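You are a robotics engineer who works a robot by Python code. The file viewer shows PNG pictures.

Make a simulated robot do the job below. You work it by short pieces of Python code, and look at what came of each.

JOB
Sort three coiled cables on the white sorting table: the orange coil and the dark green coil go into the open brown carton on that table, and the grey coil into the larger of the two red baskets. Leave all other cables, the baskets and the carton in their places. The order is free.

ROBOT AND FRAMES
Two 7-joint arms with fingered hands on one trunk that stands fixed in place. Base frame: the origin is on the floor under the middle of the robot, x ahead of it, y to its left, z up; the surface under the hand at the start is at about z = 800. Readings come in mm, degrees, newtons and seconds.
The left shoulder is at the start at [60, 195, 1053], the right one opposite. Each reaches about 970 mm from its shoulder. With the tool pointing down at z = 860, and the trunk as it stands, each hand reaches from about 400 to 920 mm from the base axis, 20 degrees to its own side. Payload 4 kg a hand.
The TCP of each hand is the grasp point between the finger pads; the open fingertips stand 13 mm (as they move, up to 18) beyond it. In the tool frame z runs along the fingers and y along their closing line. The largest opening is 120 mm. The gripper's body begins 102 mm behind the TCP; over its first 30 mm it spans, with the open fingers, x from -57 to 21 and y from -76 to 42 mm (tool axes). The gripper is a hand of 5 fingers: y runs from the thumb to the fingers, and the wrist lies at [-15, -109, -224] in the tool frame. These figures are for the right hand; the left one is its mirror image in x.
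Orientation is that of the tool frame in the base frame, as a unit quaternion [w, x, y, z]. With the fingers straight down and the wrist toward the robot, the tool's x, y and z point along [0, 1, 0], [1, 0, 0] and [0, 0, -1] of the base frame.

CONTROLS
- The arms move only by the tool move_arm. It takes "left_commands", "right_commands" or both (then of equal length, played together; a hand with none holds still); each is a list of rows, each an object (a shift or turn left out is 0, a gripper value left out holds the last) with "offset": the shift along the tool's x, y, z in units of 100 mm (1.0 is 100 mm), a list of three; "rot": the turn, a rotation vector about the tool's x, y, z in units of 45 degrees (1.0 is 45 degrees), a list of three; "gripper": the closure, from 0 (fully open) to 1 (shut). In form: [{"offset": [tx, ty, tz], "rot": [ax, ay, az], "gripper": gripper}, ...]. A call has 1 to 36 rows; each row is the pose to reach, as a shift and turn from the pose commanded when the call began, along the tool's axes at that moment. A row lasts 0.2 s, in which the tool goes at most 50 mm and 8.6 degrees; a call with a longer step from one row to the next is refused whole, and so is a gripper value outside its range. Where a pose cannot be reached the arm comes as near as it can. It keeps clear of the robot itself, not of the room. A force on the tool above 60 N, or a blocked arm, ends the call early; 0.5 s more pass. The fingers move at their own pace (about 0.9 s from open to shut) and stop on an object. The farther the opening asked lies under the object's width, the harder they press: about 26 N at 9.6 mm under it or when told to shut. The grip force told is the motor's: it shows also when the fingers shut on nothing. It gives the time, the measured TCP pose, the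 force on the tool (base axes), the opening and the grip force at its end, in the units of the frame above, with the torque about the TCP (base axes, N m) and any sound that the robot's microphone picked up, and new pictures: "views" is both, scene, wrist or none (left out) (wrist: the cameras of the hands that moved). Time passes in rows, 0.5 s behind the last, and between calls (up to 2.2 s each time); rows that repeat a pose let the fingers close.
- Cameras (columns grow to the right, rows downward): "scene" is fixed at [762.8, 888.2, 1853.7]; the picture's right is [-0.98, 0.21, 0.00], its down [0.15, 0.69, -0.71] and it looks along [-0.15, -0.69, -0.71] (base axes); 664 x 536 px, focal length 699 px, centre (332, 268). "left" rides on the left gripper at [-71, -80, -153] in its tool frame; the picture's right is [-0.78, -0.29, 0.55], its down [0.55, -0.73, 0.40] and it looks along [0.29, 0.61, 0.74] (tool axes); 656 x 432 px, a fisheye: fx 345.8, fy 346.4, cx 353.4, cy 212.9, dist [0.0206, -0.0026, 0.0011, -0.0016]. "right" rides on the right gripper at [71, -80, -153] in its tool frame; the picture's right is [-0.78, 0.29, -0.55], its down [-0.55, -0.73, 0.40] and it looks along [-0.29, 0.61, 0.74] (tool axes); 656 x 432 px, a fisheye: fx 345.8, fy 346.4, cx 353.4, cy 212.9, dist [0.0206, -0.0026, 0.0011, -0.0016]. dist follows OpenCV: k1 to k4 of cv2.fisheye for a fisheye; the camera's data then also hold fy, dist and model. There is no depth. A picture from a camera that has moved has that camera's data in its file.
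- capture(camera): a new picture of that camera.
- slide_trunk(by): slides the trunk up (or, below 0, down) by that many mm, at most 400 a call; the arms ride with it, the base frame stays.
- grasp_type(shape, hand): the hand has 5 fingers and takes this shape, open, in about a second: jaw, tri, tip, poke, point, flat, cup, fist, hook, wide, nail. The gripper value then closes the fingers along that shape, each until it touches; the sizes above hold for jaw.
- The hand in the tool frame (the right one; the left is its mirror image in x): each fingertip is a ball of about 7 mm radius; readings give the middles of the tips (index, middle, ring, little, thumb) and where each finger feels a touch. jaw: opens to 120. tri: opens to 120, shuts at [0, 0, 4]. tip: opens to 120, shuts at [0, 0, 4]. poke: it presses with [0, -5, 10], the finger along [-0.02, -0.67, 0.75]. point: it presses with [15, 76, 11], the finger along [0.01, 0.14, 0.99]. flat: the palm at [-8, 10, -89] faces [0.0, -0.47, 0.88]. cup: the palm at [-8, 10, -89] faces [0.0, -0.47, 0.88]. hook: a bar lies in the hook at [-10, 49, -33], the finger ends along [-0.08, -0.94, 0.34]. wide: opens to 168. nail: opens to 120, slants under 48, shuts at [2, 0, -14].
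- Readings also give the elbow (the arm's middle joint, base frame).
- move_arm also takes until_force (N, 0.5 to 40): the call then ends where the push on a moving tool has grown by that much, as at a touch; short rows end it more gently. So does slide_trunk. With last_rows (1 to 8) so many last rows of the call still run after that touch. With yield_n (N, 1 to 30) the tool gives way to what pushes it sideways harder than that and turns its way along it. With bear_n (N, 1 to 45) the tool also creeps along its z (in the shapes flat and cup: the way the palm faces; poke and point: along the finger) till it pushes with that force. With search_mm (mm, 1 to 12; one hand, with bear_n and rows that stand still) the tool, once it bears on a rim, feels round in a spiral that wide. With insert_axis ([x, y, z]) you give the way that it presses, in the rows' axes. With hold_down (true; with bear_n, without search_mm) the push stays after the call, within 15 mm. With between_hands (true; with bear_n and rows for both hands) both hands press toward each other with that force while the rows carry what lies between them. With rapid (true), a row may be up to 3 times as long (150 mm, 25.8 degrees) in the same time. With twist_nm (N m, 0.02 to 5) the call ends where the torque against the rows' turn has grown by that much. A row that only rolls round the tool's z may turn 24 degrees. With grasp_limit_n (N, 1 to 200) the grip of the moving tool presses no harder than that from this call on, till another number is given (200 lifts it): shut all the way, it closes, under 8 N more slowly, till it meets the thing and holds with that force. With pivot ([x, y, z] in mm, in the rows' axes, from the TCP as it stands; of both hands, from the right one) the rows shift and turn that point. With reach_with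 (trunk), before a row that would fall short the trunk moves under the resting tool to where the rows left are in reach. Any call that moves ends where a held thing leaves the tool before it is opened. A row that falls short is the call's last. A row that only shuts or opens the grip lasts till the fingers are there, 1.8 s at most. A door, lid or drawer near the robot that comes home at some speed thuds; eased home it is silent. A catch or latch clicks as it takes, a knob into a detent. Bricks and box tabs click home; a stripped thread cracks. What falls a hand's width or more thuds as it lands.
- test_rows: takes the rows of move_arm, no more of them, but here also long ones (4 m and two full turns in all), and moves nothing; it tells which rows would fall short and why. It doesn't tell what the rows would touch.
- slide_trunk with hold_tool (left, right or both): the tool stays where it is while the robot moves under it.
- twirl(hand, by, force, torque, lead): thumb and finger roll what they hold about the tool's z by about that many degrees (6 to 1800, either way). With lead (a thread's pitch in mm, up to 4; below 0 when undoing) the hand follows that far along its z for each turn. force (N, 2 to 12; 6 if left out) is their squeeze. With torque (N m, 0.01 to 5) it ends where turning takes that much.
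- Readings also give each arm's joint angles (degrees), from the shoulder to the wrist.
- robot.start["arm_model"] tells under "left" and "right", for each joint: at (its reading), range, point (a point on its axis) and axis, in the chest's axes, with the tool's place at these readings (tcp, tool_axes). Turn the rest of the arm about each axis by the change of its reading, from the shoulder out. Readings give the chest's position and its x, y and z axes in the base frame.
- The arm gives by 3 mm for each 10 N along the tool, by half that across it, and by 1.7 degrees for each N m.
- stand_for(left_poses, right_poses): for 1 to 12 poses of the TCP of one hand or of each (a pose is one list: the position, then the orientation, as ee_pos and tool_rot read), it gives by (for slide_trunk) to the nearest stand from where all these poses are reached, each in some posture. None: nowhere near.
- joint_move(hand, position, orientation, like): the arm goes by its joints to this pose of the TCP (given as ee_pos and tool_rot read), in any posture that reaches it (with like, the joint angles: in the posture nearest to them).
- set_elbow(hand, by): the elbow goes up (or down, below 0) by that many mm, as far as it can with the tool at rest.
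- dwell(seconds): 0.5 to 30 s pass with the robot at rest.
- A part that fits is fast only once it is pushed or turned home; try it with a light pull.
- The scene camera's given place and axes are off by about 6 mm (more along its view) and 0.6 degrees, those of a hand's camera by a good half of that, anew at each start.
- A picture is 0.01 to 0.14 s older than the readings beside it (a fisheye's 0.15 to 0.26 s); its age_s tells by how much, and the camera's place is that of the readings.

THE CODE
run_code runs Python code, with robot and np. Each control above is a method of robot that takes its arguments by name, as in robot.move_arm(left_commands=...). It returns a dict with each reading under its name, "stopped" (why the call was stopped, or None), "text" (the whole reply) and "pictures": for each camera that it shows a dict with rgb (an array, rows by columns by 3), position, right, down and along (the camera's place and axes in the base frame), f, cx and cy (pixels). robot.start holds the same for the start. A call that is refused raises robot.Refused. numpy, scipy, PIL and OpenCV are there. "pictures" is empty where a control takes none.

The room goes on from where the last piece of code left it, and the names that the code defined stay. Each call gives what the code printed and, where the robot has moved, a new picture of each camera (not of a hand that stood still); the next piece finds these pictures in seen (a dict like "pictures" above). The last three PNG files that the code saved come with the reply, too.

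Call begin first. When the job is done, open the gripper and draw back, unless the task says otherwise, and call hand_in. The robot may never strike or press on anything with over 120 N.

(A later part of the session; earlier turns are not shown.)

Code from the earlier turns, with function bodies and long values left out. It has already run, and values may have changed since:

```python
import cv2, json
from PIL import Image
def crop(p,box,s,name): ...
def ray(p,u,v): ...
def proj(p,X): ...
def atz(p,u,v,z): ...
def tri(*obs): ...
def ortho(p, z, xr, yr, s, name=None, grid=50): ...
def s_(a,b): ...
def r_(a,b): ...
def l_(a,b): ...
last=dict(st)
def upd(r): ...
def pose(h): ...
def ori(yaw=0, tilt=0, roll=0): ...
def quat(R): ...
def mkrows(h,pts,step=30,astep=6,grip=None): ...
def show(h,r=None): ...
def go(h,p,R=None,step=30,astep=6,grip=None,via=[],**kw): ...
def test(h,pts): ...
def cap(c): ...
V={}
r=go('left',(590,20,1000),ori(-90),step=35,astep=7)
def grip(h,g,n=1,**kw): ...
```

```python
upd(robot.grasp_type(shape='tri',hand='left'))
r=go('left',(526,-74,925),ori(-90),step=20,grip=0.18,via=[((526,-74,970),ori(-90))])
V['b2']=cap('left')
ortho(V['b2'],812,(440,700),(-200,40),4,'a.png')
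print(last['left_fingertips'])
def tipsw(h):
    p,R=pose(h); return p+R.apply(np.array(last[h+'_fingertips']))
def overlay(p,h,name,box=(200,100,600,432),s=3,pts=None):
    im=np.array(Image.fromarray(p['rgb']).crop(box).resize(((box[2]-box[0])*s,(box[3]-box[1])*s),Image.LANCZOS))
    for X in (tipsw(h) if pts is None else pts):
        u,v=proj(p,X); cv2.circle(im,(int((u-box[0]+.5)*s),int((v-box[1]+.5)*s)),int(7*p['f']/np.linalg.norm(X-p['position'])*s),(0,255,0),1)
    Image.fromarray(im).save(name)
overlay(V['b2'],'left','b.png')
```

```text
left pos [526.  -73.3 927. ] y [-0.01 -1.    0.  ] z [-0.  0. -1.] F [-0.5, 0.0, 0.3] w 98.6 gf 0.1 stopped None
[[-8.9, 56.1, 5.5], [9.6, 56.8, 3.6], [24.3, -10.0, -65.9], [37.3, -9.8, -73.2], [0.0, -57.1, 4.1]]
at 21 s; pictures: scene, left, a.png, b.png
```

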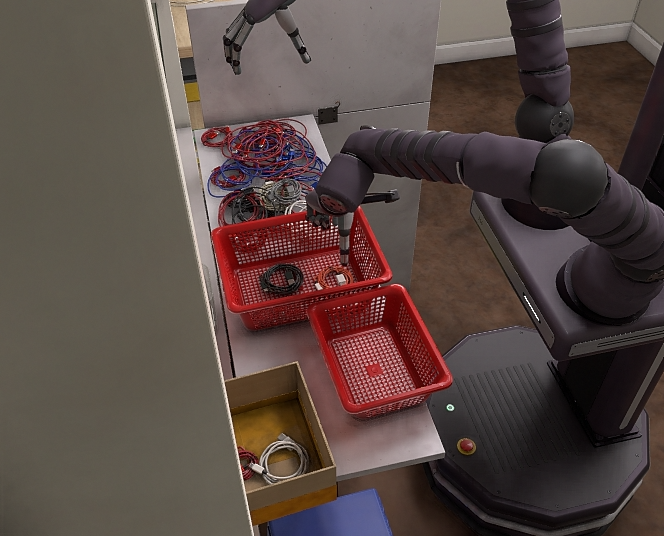

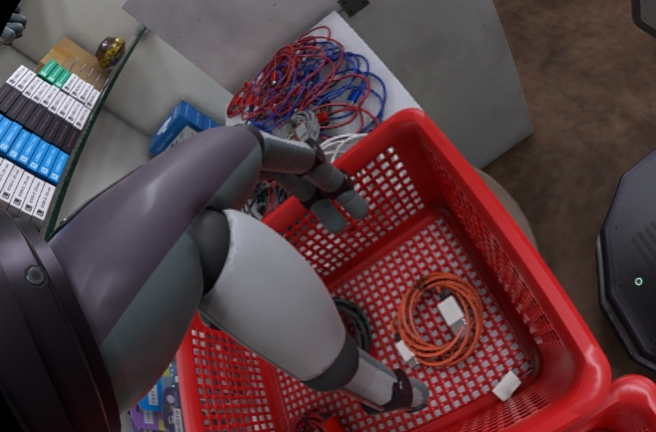

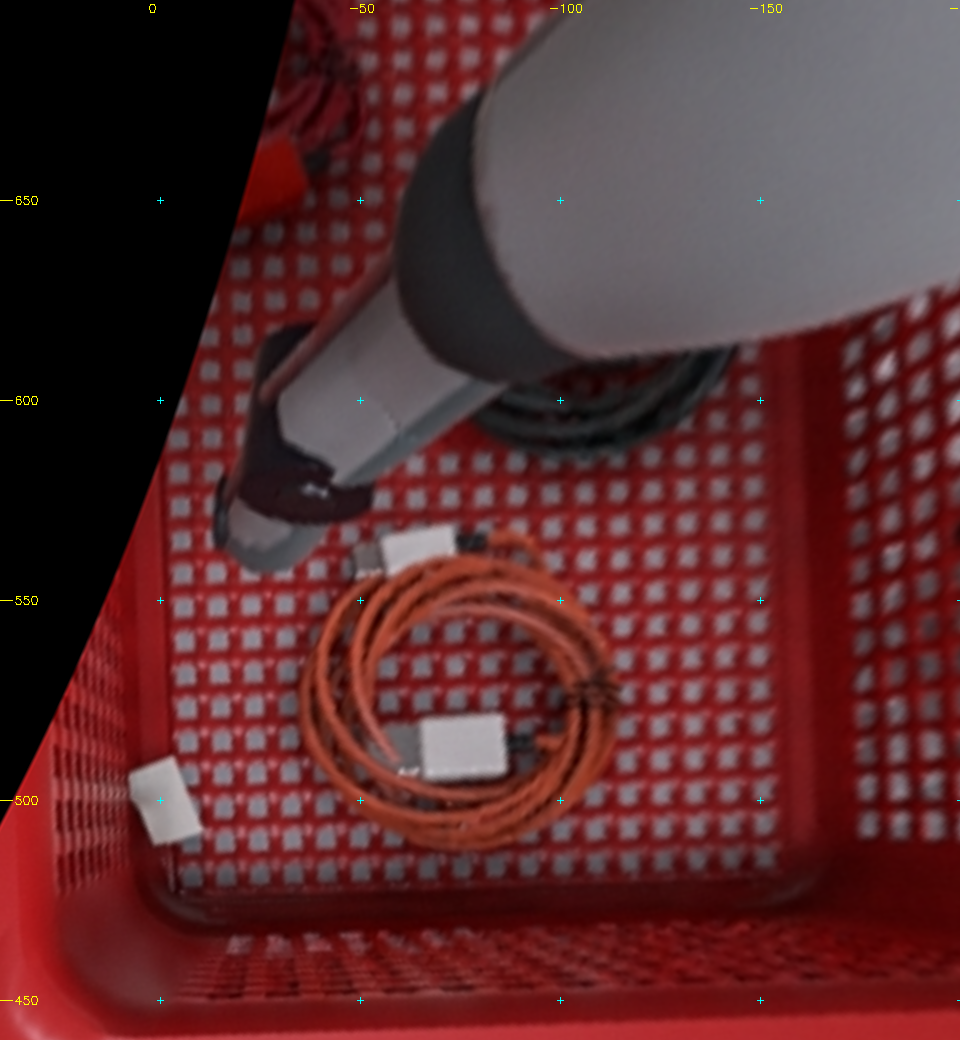

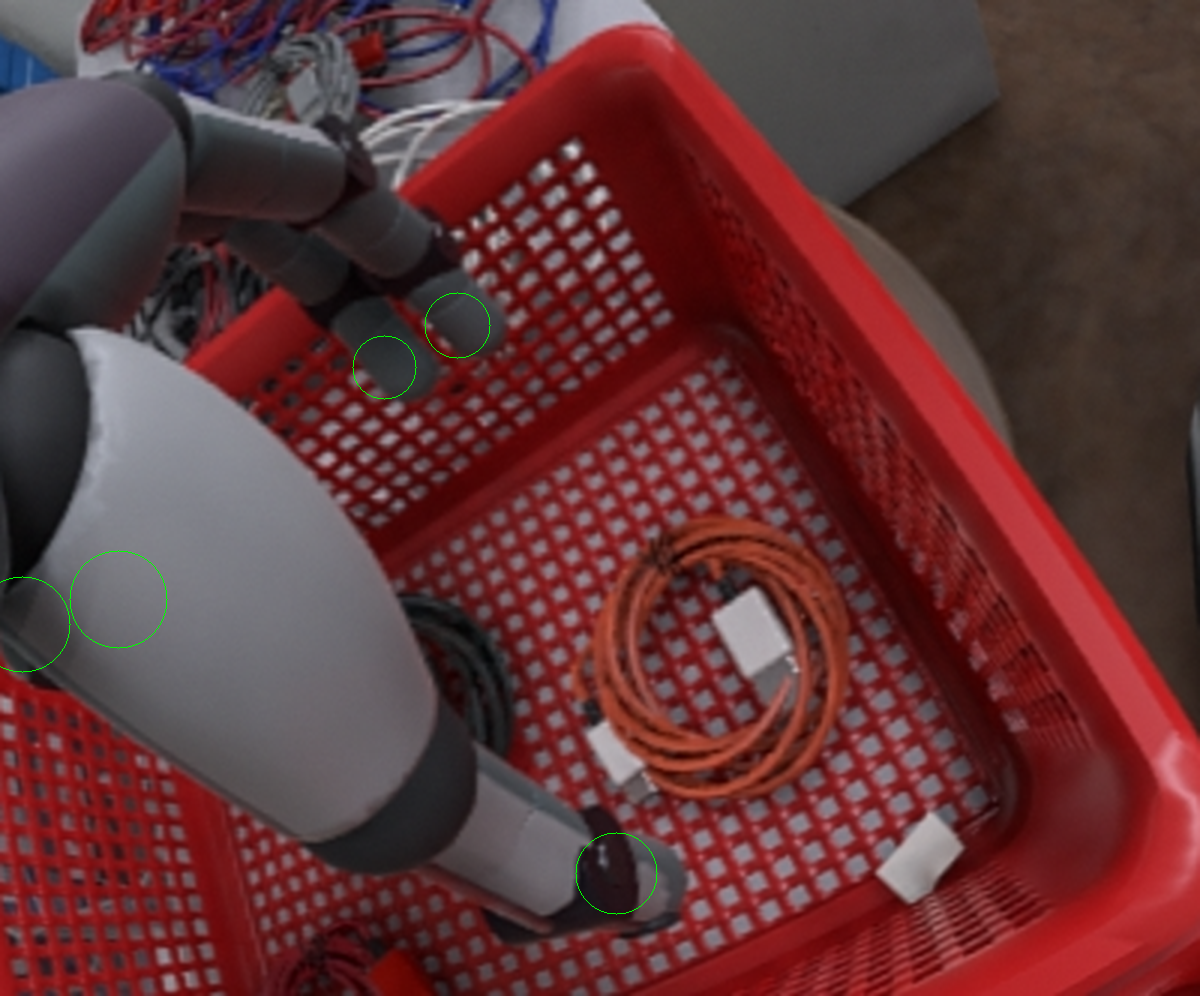

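```python
r=go('left',(526,-75,845),ori(-90),step=10,until_force=3)
V['b3']=cap('left')
ortho(V['b3'],812,(440,620),(-180,30),5,'a.png')
overlay(V['b3'],'left','b.png')
```

```text
left pos [527.  -75.7 844.8] y [ 0. -1. -0.] z [-0. -0. -1.] F [0.4, -0.8, 0.1] w 98.6 gf 0.2 stopped None
at 25 s; pictures: scene, left, a.png, b.png
```

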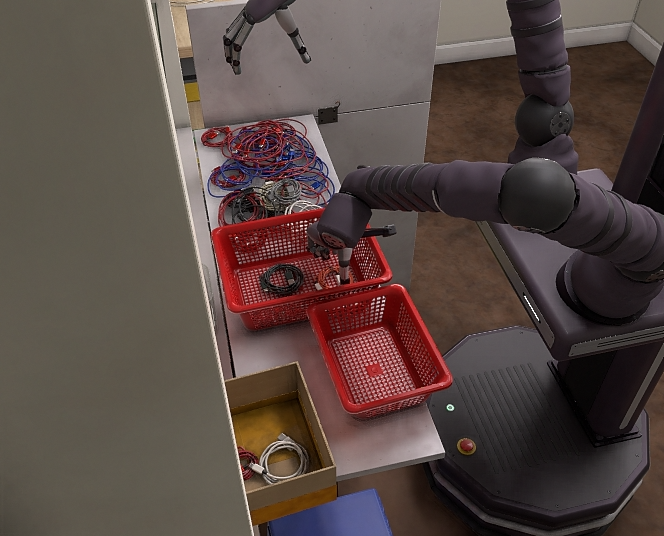

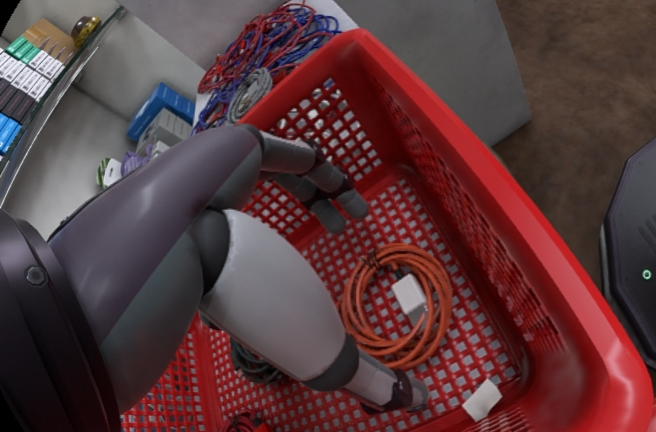

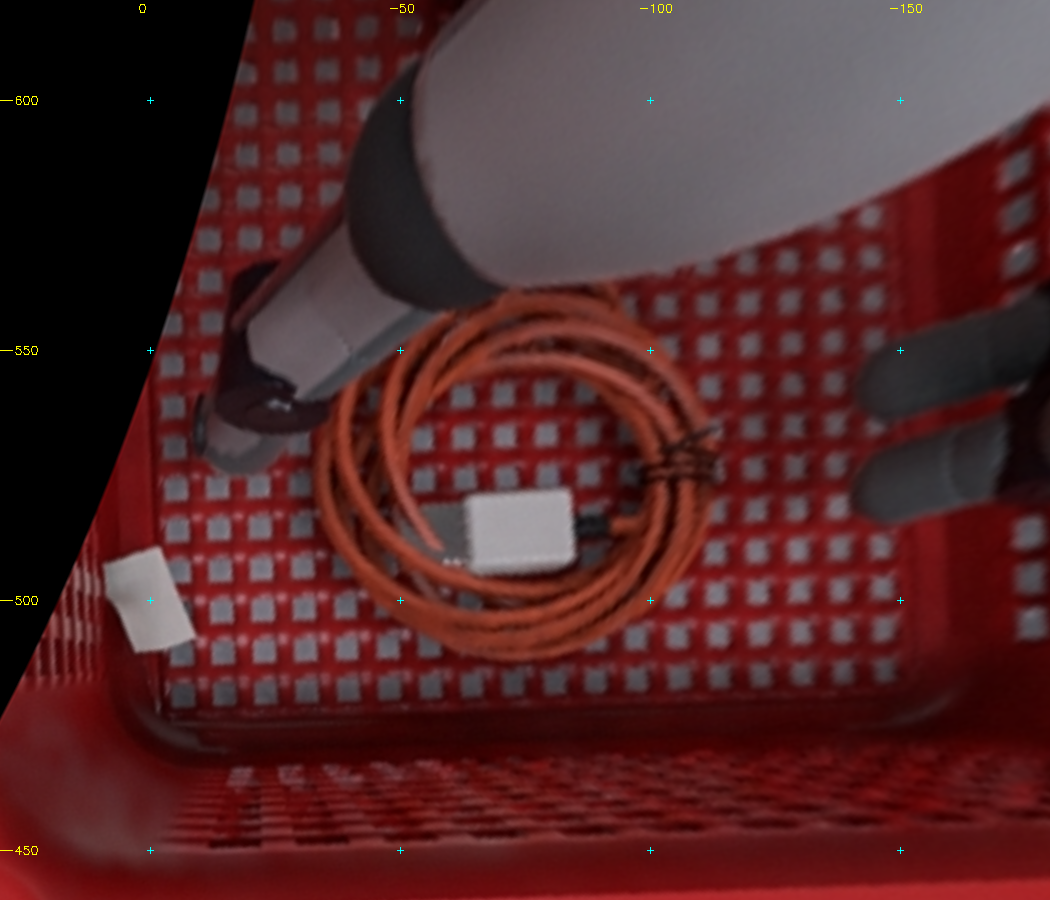

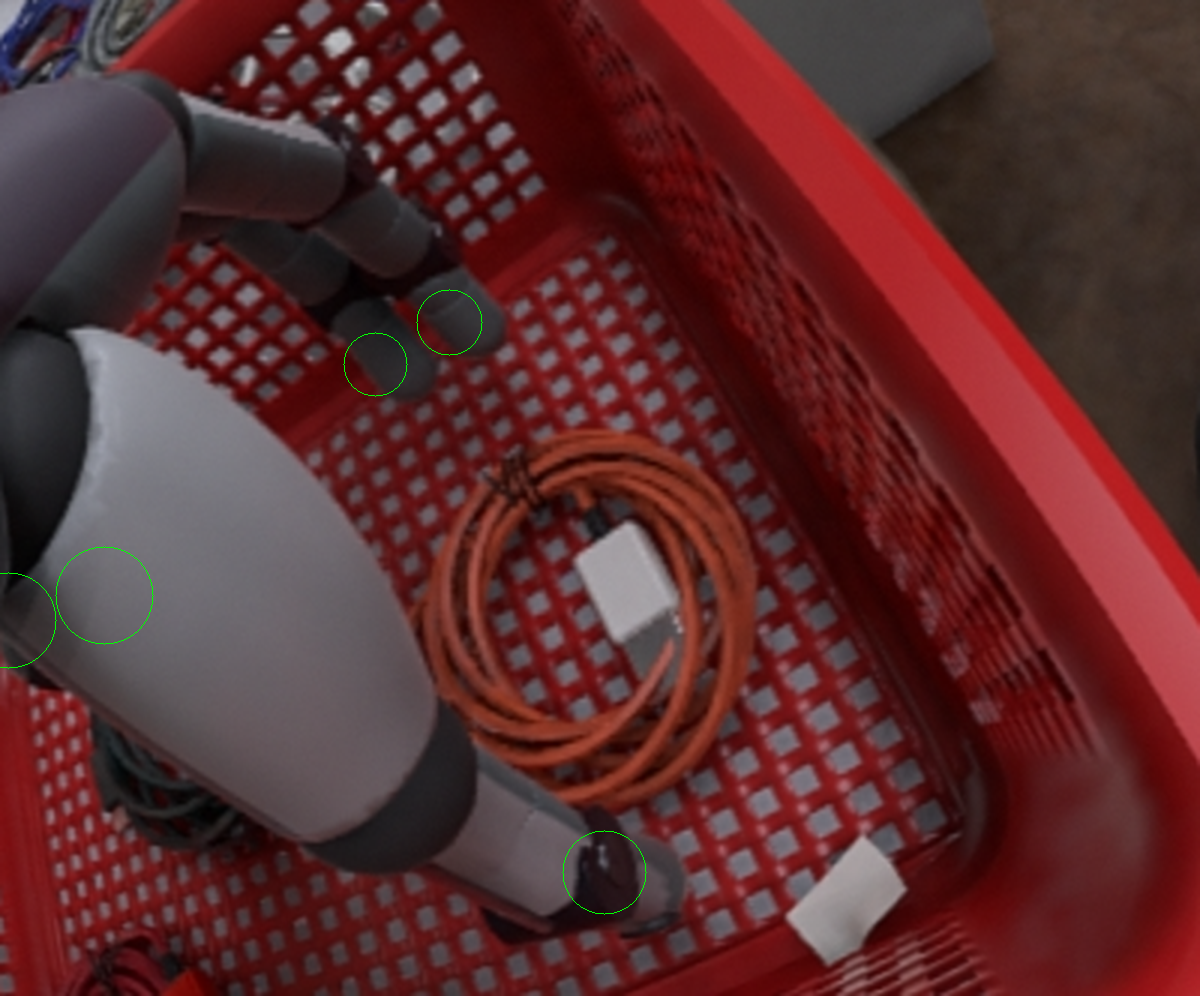

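```python
def cap(c):
    r=robot.capture(camera=c); upd(r); return r['pictures'][c]
upd(robot.dwell(seconds=0.5)); show('left')
r=go('left',(526,-75,810),ori(-90),step=3,until_force=2.5)
print(r['text'])
V['b4']=cap('left');show('left')
overlay(V['b4'],'left','b.png')
```

```text
left pos [527.1 -75.7 845. ] y [ 0. -1.  0.] z [-0. -0. -1.] F [-0.4, -0.9, 0.0] w 98.6 gf 0.1 stopped None
left pos [525.8 -76.7 816. ] y [ 0.   -1.    0.01] z [ 0.   -0.01 -1.  ] F [0.5, 0.3, 1.3] w 98.1 gf 0.0 stopped stopped in row 12 (left hand): the force on the tool changed by as much as was asked; the commanded pose now lies on the row's line, as far along as the tool got
  left_touch [[-13.1, 58.1, 13.6], None, None, None, None]
time_s: 28.4
left_ee_pos: [525.8, -76.7, 816.0]
left_tool_rot: [0.003, 1.0, 0.001, 0.002]
left_ft_force: [0.5, 0.3, 1.3]
left_moment: [-0.01, 0.02, 0.04]
left_gripper_width: 98.1
left_grip_force: 0.0
left_shape: tri
left_fingertips: [[-8.9, 56.1, 5.5], [9.6, 56.8, 3.6], [24.3, -10.0, -65.9], [37.3, -9.8, -73.2], [0.0, -57.1, 4.1]]
left_touch: [[-13.1, 58.1, 13.6], -, -, -, -]
left_joint angles: [1.8, 48.5, 32.9, 106.3, -19.3, 24.9, -52.8]
left_elbow: [344.5, 253.9, 1256.7]
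right_ee_pos: [596.3, -313.6, 1187.3]
right_tool_rot: [-0.001, 0.707, 0.707, -0.001]
right_ft_force: [-0.7, 1.0, 0.0]
right_moment: [-0.02, 0.02, -0.03]
right_gripper_width: 119.6
right_grip_force: 0.1
right_shape: jaw
right_fingertips: [[6.2, 66.9, 4.3], [-11.0, 67.7, 5.5], [-27.2, 68.0, 0.0], [-43.1, 69.1, -17.5], [0.0, -66.5, 1.8]]
right_joint angles: [-7.8, 4.3, -0.3, 90.9, -26.7, 51.2, 11.4]
right_elbow: [125.1, -307.9, 1384.4]
left joints allow a turn about the tool's z of: [170.0, -100.0]
trunk travel left (down, up): [-475.0, 115.0]
chest position: [1.5, -1.2, 1053.1]
chest axes: [[1.0, 0.0, -0.002], [0.0, 1.0, 0.0006], [0.002, -0.0006, 1.0]]
stopped in row 12 (left hand): the force on the tool changed by as much as was asked; the commanded pose now lies on the row's line, as far along as the tool got
left pos [525.8 -76.7 816. ] y [ 0.   -1.    0.01] z [ 0.   -0.01 -1.  ] F [0.5, 0.3, 1.3] w 98.1 gf 0.0 stopped None
at 28 s; pictures: scene, left, b.png
```

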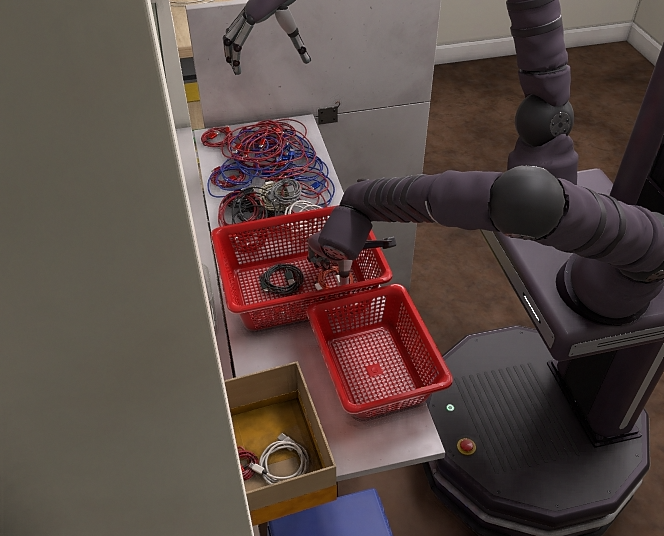

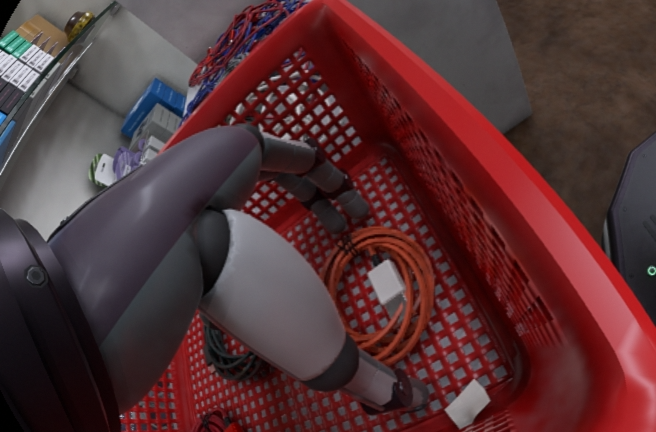

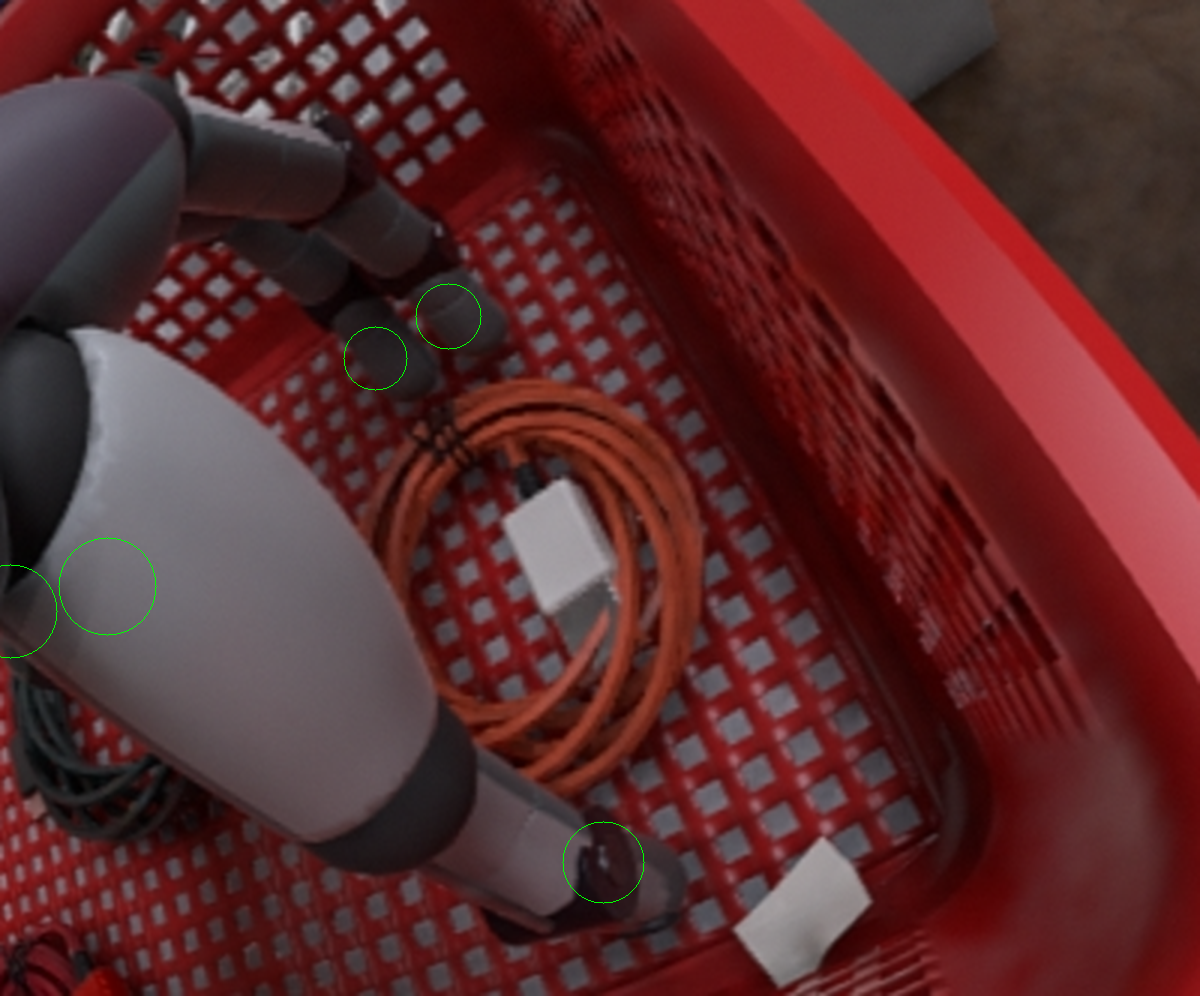

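```python
def rel(h,d,n=1,grip=None,**kw):
    p,R=pose(h); rows=[]
    for i in range(1,n+1):
        row={'offset':[float(a) for a in R.inv().apply(np.array(d,float)*i/n)/100]}
        if grip is not None: row['gripper']=float(grip)
        rows.append(row)
    r=upd(robot.move_arm(**{h+'_commands':rows},**kw)); show(h,r); return r
rel('left',(0,1,1))
r=grip('left',0.6,n=2,grasp_limit_n=8)
V['b5']=cap('left')
crop(V['b5'],(200,100,600,432),3,'b.png')
```

```text
left pos [526.7 -75.  816.9] y [ 0. -1.  0.] z [ 0. -0. -1.] F [-0.3, 0.6, 0.3] w 98.9 gf 0.0 stopped None
left pos [526.7 -75.3 817.3] y [ 0. -1.  0.] z [ 0. -0. -1.] F [0.1, -0.4, 1.5] w 72.7 gf 8.5 stopped None
  left_touch [[-7.6, 37.9, 5.9], [7.7, 39.3, 6.0], None, None, [0.7, -39.3, 5.8]]
  tips [[-8.8, 42.1, 5.0], [9.1, 44.1, 5.5], [23.6, -8.8, -74.6], [37.4, -9.2, -80.5], [0.4, -44.2, 4.3]]
at 31 s; pictures: scene, left, b.png
```

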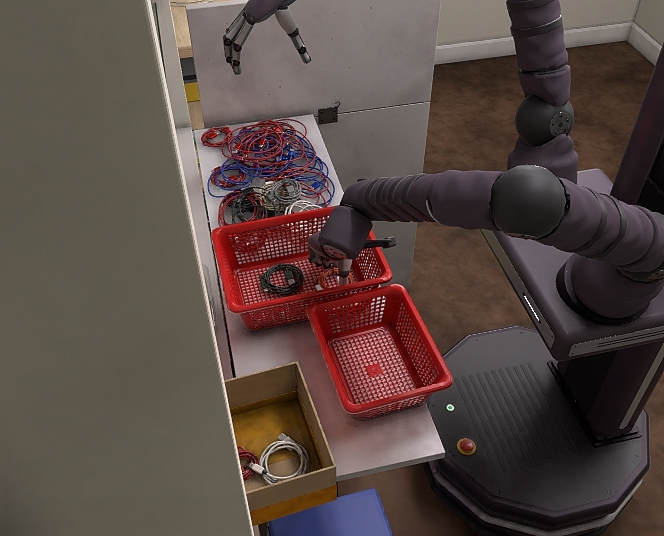

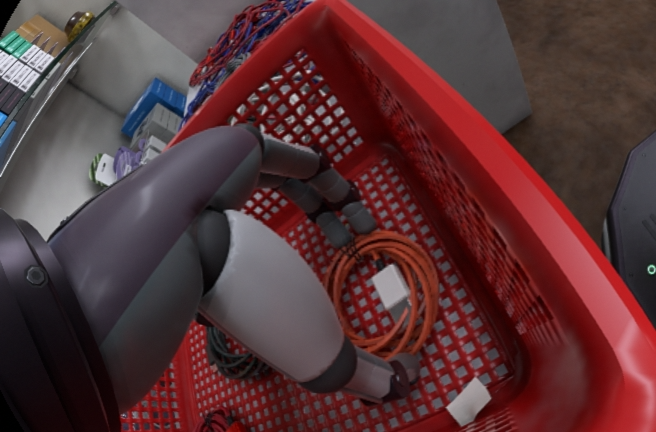

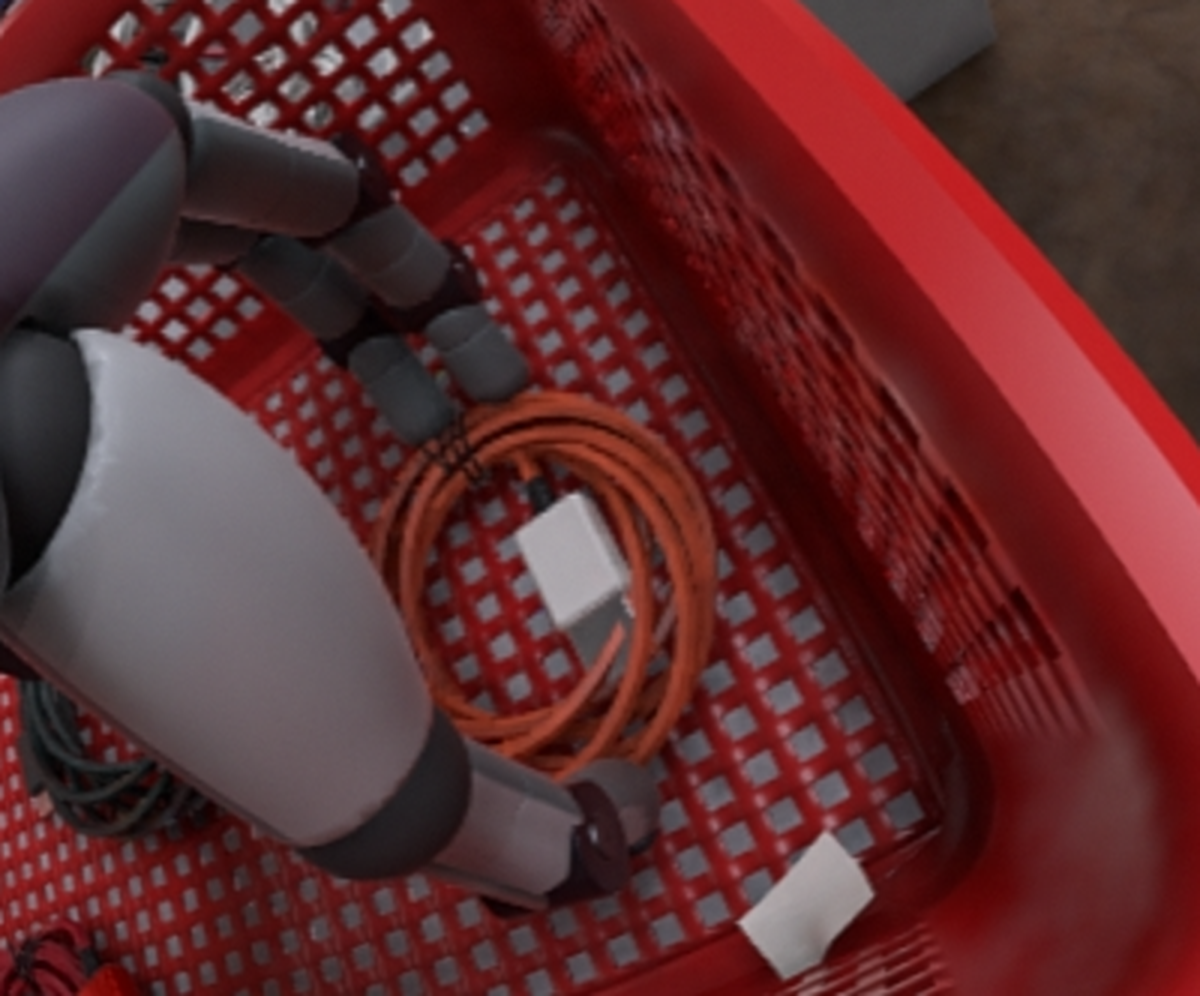

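```python
rel('left',(0,0,40),n=8)
V['b6']=cap('left')
crop(V['b6'],(200,100,600,432),2,'b.png')
```

```text
left pos [525.5 -75.4 856.8] y [ 0. -1.  0.] z [ 0. -0. -1.] F [-0.3, -0.5, -0.8] w 71.7 gf 8.0 stopped None
  left_touch [[-8.8, 37.9, 5.8], [8.2, 39.0, 5.6], None, None, [0.7, -38.8, 5.5]]
at 33 s; pictures: scene, left, b.png
```

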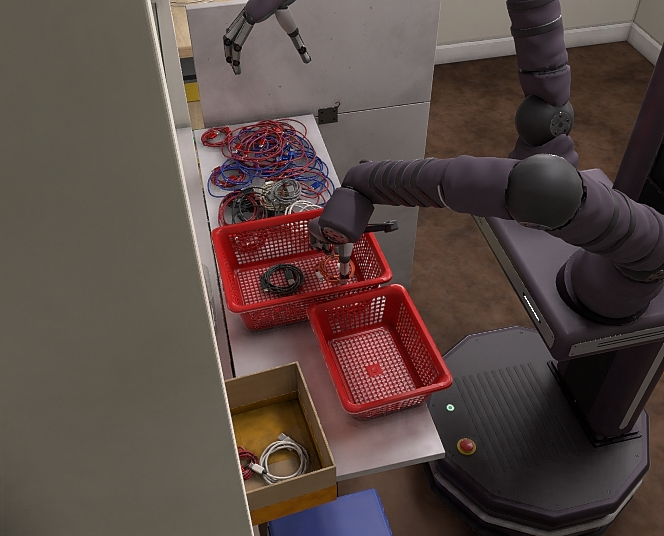

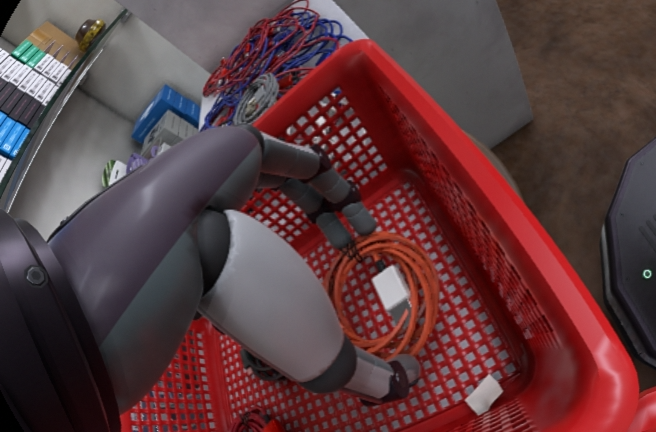

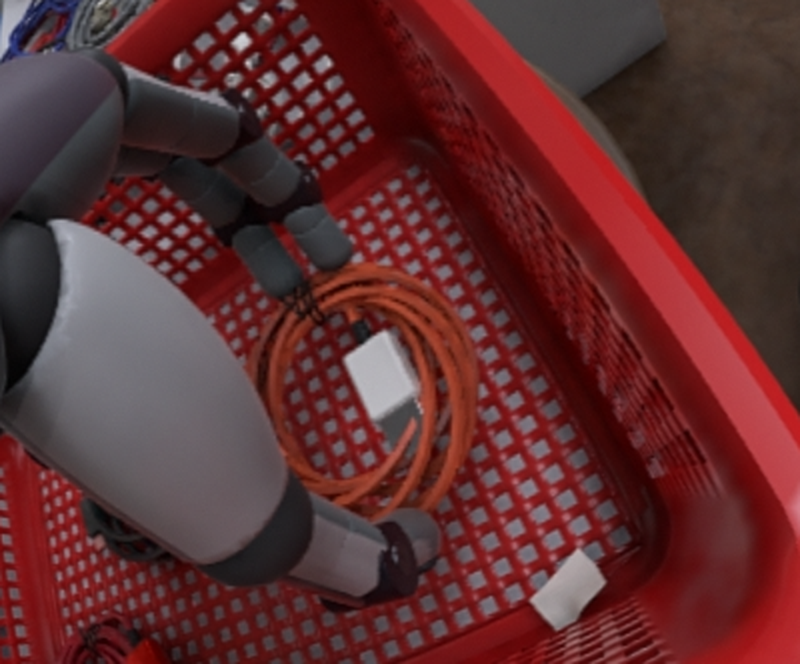

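```python
go('left',(530,-75,965),ori(-90),step=15)
r=go('left',(735,229,960),ori(0),step=15,astep=4,via=[((620,100,965),ori(-45))])
V['c2']=cap('left')
ortho(V['c2'],808,(620,900),(150,420),3.5,'a.png')
ortho(V['c2'],900,(620,900),(150,420),3.5,'b.png')
```

```text
left pos [529.8 -74.  966.8] y [-0. -1.  0.] z [ 0. -0. -1.] F [0.1, 0.1, -0.4] w 71.7 gf 7.9 stopped None
  left_touch [[-8.7, 37.7, 5.9], [7.9, 38.7, 5.4], None, None, [0.7, -39.0, 5.5]]
left pos [703.8 192.7 961.6] y [ 0.98 -0.2  -0.  ] z [-0.  0. -1.] F [-0.7, -0.3, 0.1] w 53.9 gf 6.7 stopped stopped in row 25 (left hand): the held thing left the tool; the commanded pose is now the measured one
at 40 s; pictures: scene, left, a.png, b.png
```

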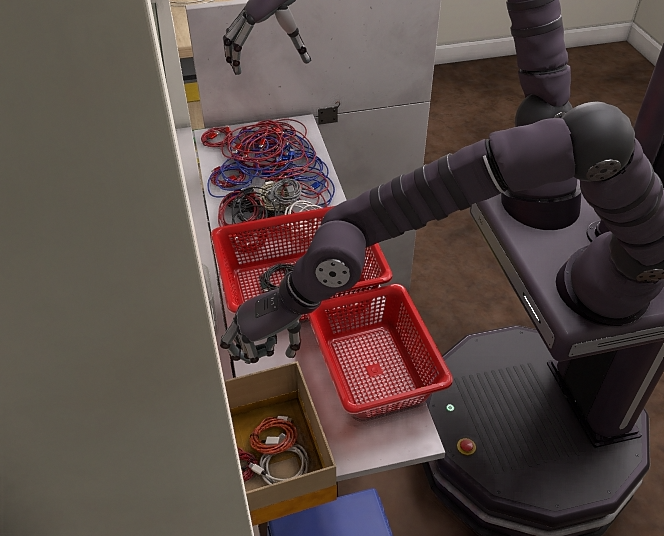

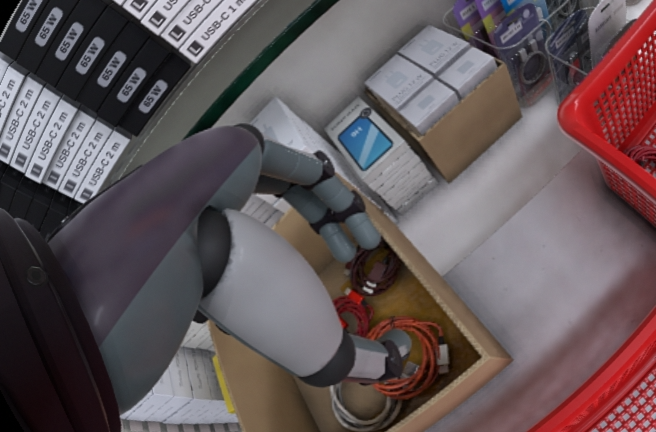

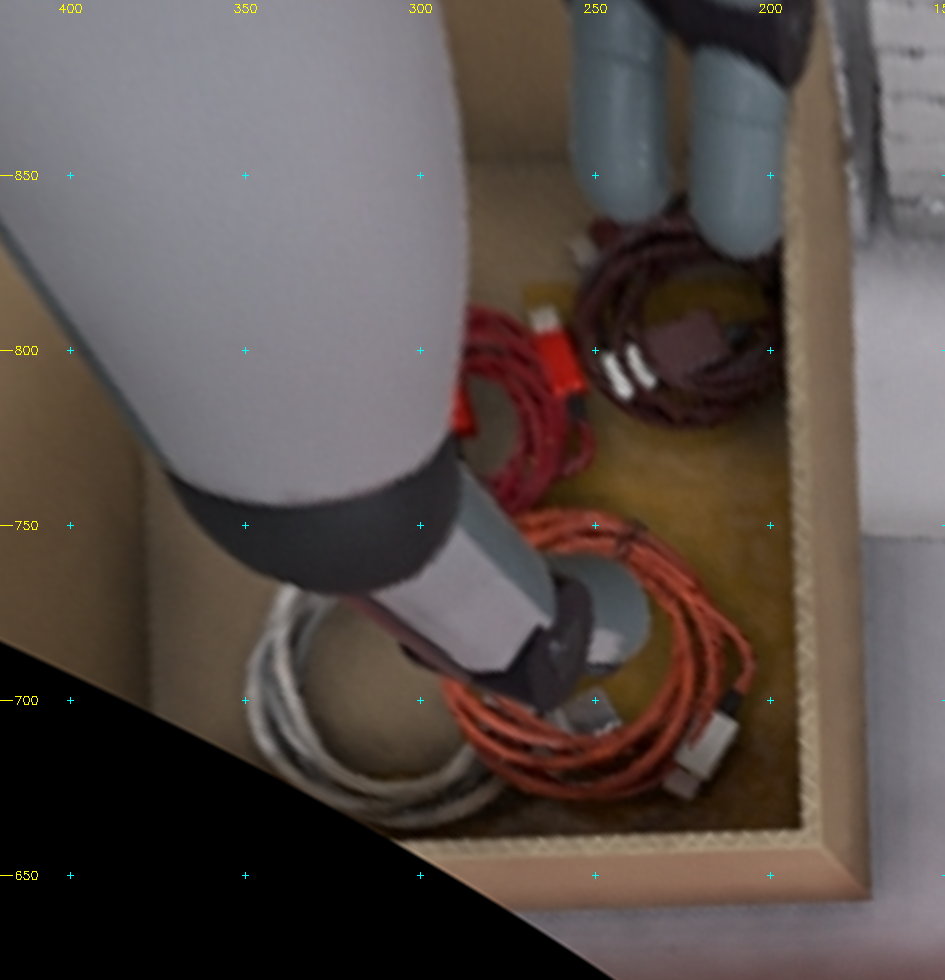

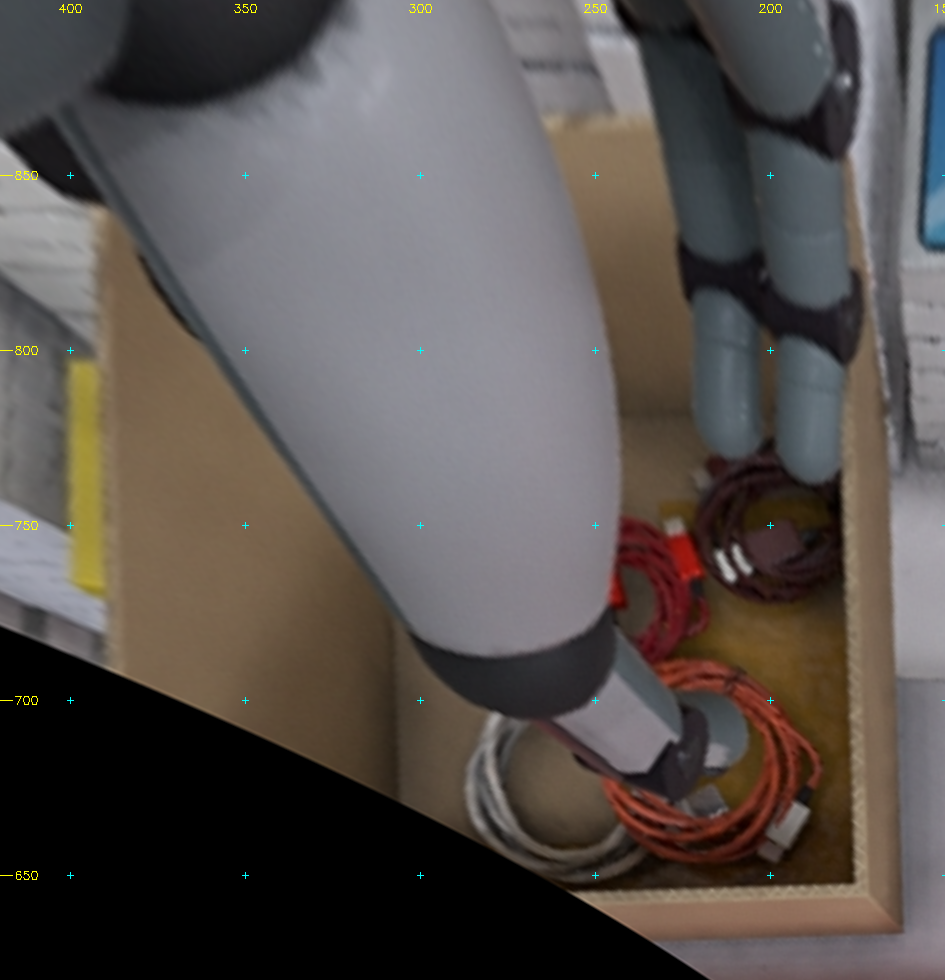

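```python
print(r['text'])
r=go('left',(620,270,1020),ori(0),step=20,grip=0.0,via=[((690,200,1000),None)])
V['c3']=cap('left')
a=ortho(V['c1'],808,(620,880),(160,410),2.5);b=ortho(V['c3'],808,(620,880),(160,410),2.5)
Image.fromarray(np.hstack([a,b])).save('a.png')
```

```text
time_s: 39.9
left_ee_pos: [703.8, 192.7, 961.6]
left_tool_rot: [-0.002, 0.776, 0.631, 0.0]
left_ft_force: [-0.7, -0.3, 0.1]
left_moment: [-0.02, -0.04, -0.01]
left_gripper_width: 53.9
left_grip_force: 6.7
left_shape: tri
left_fingertips: [[-8.6, 31.8, 5.1], [8.6, 33.7, 4.9], [24.0, -9.5, -65.9], [36.5, -10.8, -73.2], [-0.3, -34.3, 3.9]]
left_joint angles: [-13.7, 30.7, -8.4, 95.1, -26.9, 21.6, 11.6]
left_elbow: [264.5, 251.7, 1336.1]
right_ee_pos: [595.7, -313.2, 1187.8]
right_tool_rot: [-0.001, 0.707, 0.707, -0.001]
right_ft_force: [1.0, -0.5, -0.1]
right_moment: [-0.03, -0.01, -0.02]
right_gripper_width: 119.6
right_grip_force: 0.0
right_shape: jaw
right_fingertips: [[6.2, 66.9, 4.3], [-11.0, 67.7, 5.5], [-27.2, 68.0, 0.0], [-43.1, 69.1, -17.5], [0.0, -66.5, 1.8]]
right_joint angles: [-7.8, 4.3, -0.3, 90.9, -26.7, 51.2, 11.4]
right_elbow: [123.9, -304.0, 1386.1]
left joints allow a turn about the tool's z of: [100.0, -130.0]
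trunk travel left (down, up): [-475.0, 115.0]
chest position: [1.8, -0.6, 1053.4]
chest axes: [[1.0, 0.0, -0.0017], [0.0, 1.0, 0.0003], [0.0017, -0.0003, 1.0]]
stopped in row 25 (left hand): the held thing left the tool; the commanded pose is now the measured one
left pos [ 621.5  271.5 1019.5] y [ 1.   -0.01  0.  ] z [ 0. -0. -1.] F [0.3, 0.4, -0.2] w 112.3 gf 0.1 stopped None
at 42 s; pictures: scene, left, a.png
```

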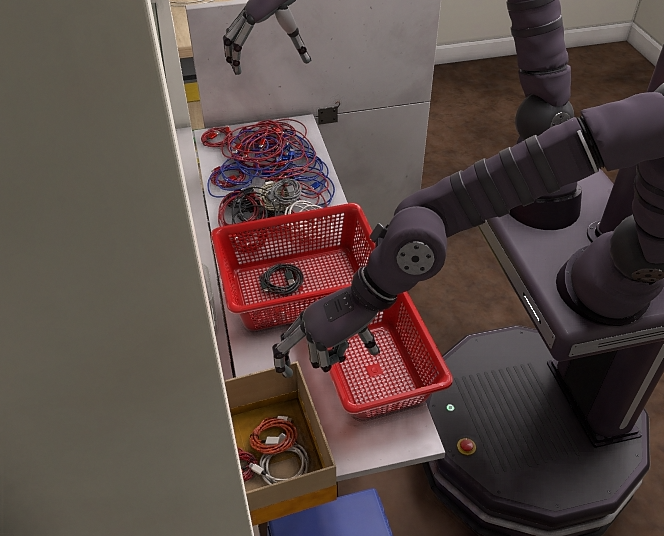

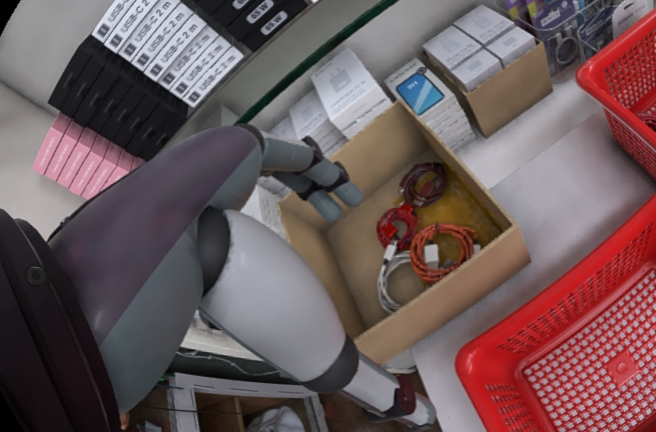

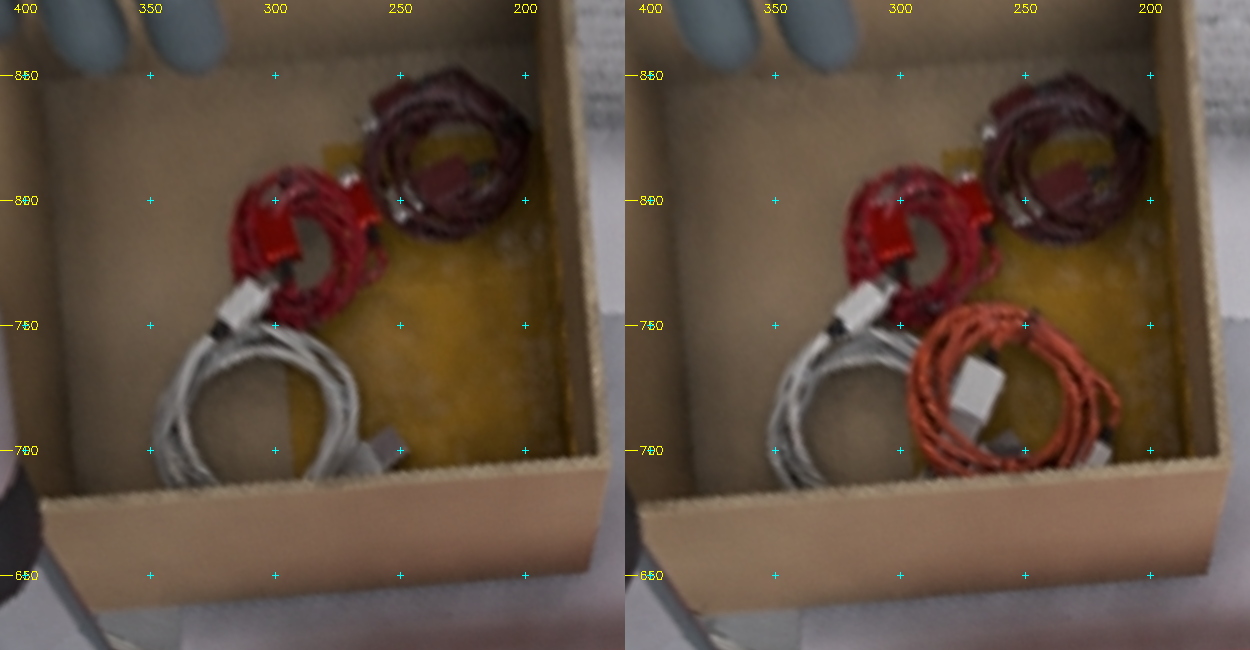

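```python
r=go('left',(660,-100,930),ori(-10),step=25,grip=0.68,via=[((640,-90,1000),ori(-10))])
upd(robot.dwell(seconds=0.5))
V['g1']=cap('left');show('left')
ortho(V['g1'],812,(560,760),(-200,10),5,'a.png')
```

```text
left pos [ 660.8 -101.5  930.5] y [ 0.99 -0.17 -0.  ] z [-0.    0.01 -1.  ] F [0.4, -0.3, 0.0] w 38.3 gf 0.1 stopped None
left pos [ 660.3 -102.5  930.6] y [ 0.99 -0.17 -0.  ] z [ 0.    0.01 -1.  ] F [0.0, -0.1, -0.5] w 38.3 gf 0.0 stopped None
at 49 s; pictures: scene, left, a.png
```

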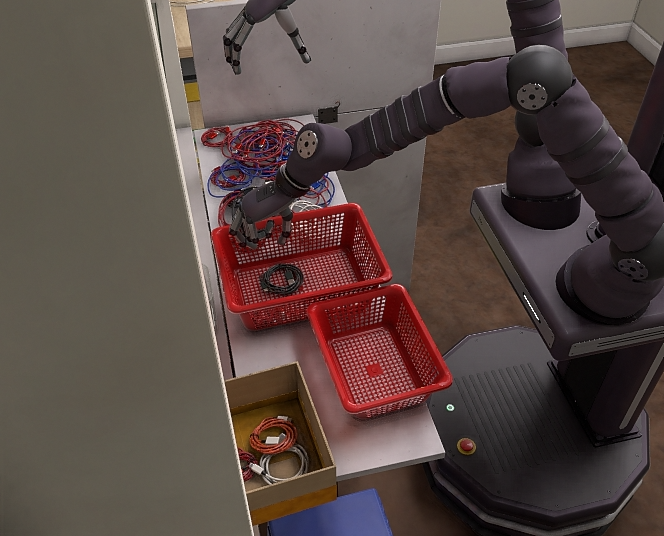

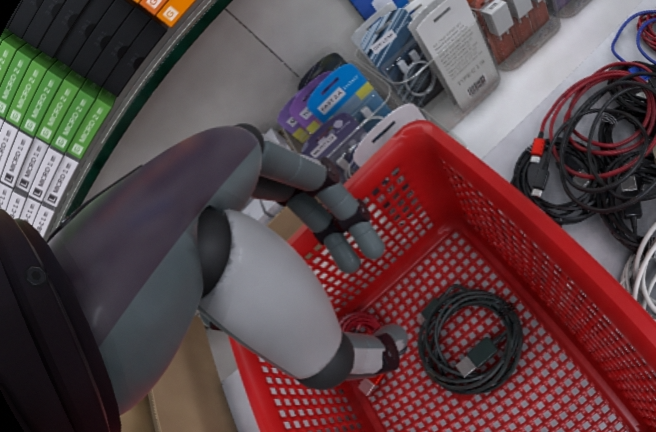

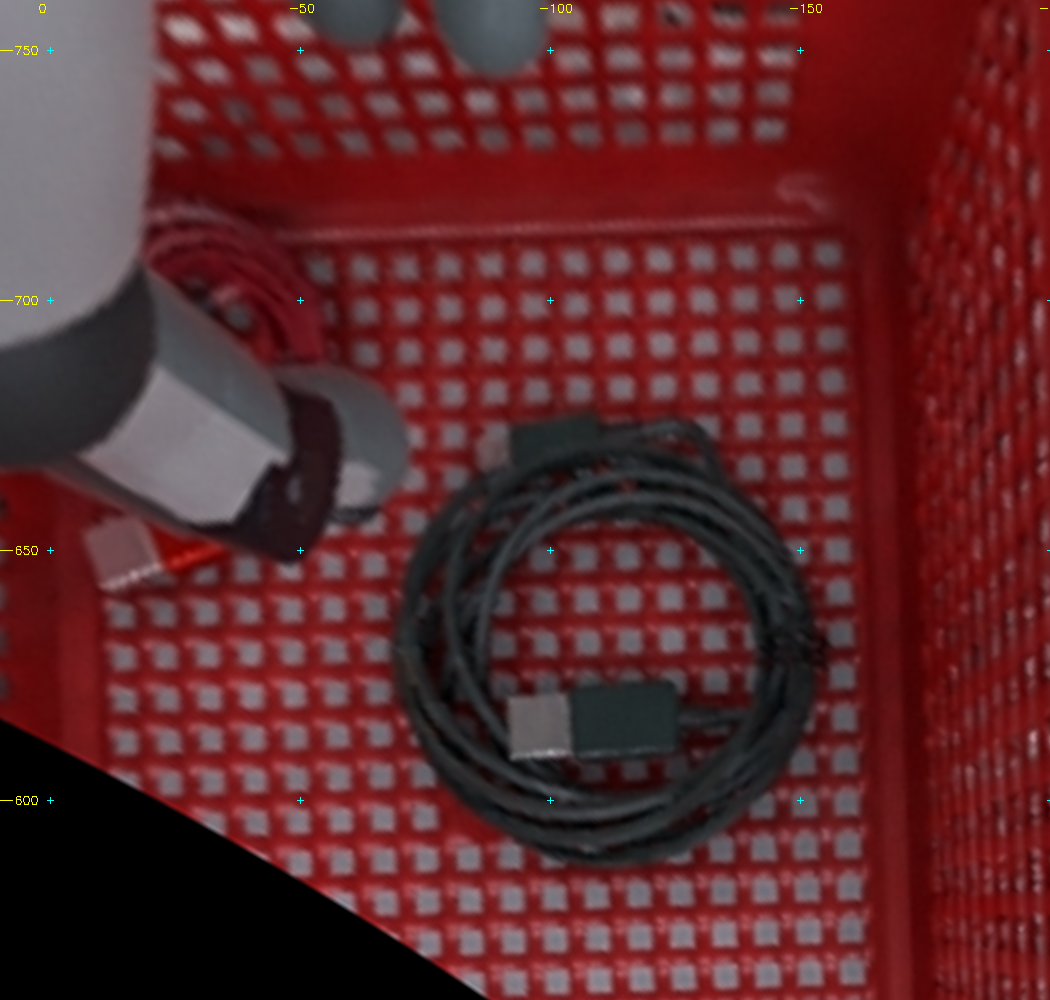

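```python
r=go('left',(666,-108,842),ori(0),step=8,until_force=2.5,via=[((666,-108,900),ori(0))])
upd(robot.dwell(seconds=0.5))
V['g2']=cap('left');show('left')
ortho(V['g2'],812,(570,730),(-180,-20),6,'a.png')
tw=tipsw('left');print(tw.round(1))
overlay(V['g2'],'left','b.png',pts=[np.array([t[0],t[1],811]) for t in tw[[0,1,4]]]+list(tw[[0,1,4]]))
```

```text
left pos [ 666.3 -106.3  839.9] y [ 1. -0. -0.] z [-0. -0. -1.] F [0.9, 0.2, -0.3] w 38.3 gf 0.0 stopped None
left pos [ 666.1 -106.4  839.8] y [ 1. -0. -0.] z [-0. -0. -1.] F [0.6, -0.8, 1.2] w 38.3 gf 0.0 stopped None
[[ 692.  -116.4  836.5]
 [ 692.9  -97.4  834.7]
 [ 656.9  -82.3  905.7]
 [ 655.3  -69.4  912.7]
 [ 639.3 -105.9  835.8]]
at 54 s; pictures: scene, left, a.png, b.png
```

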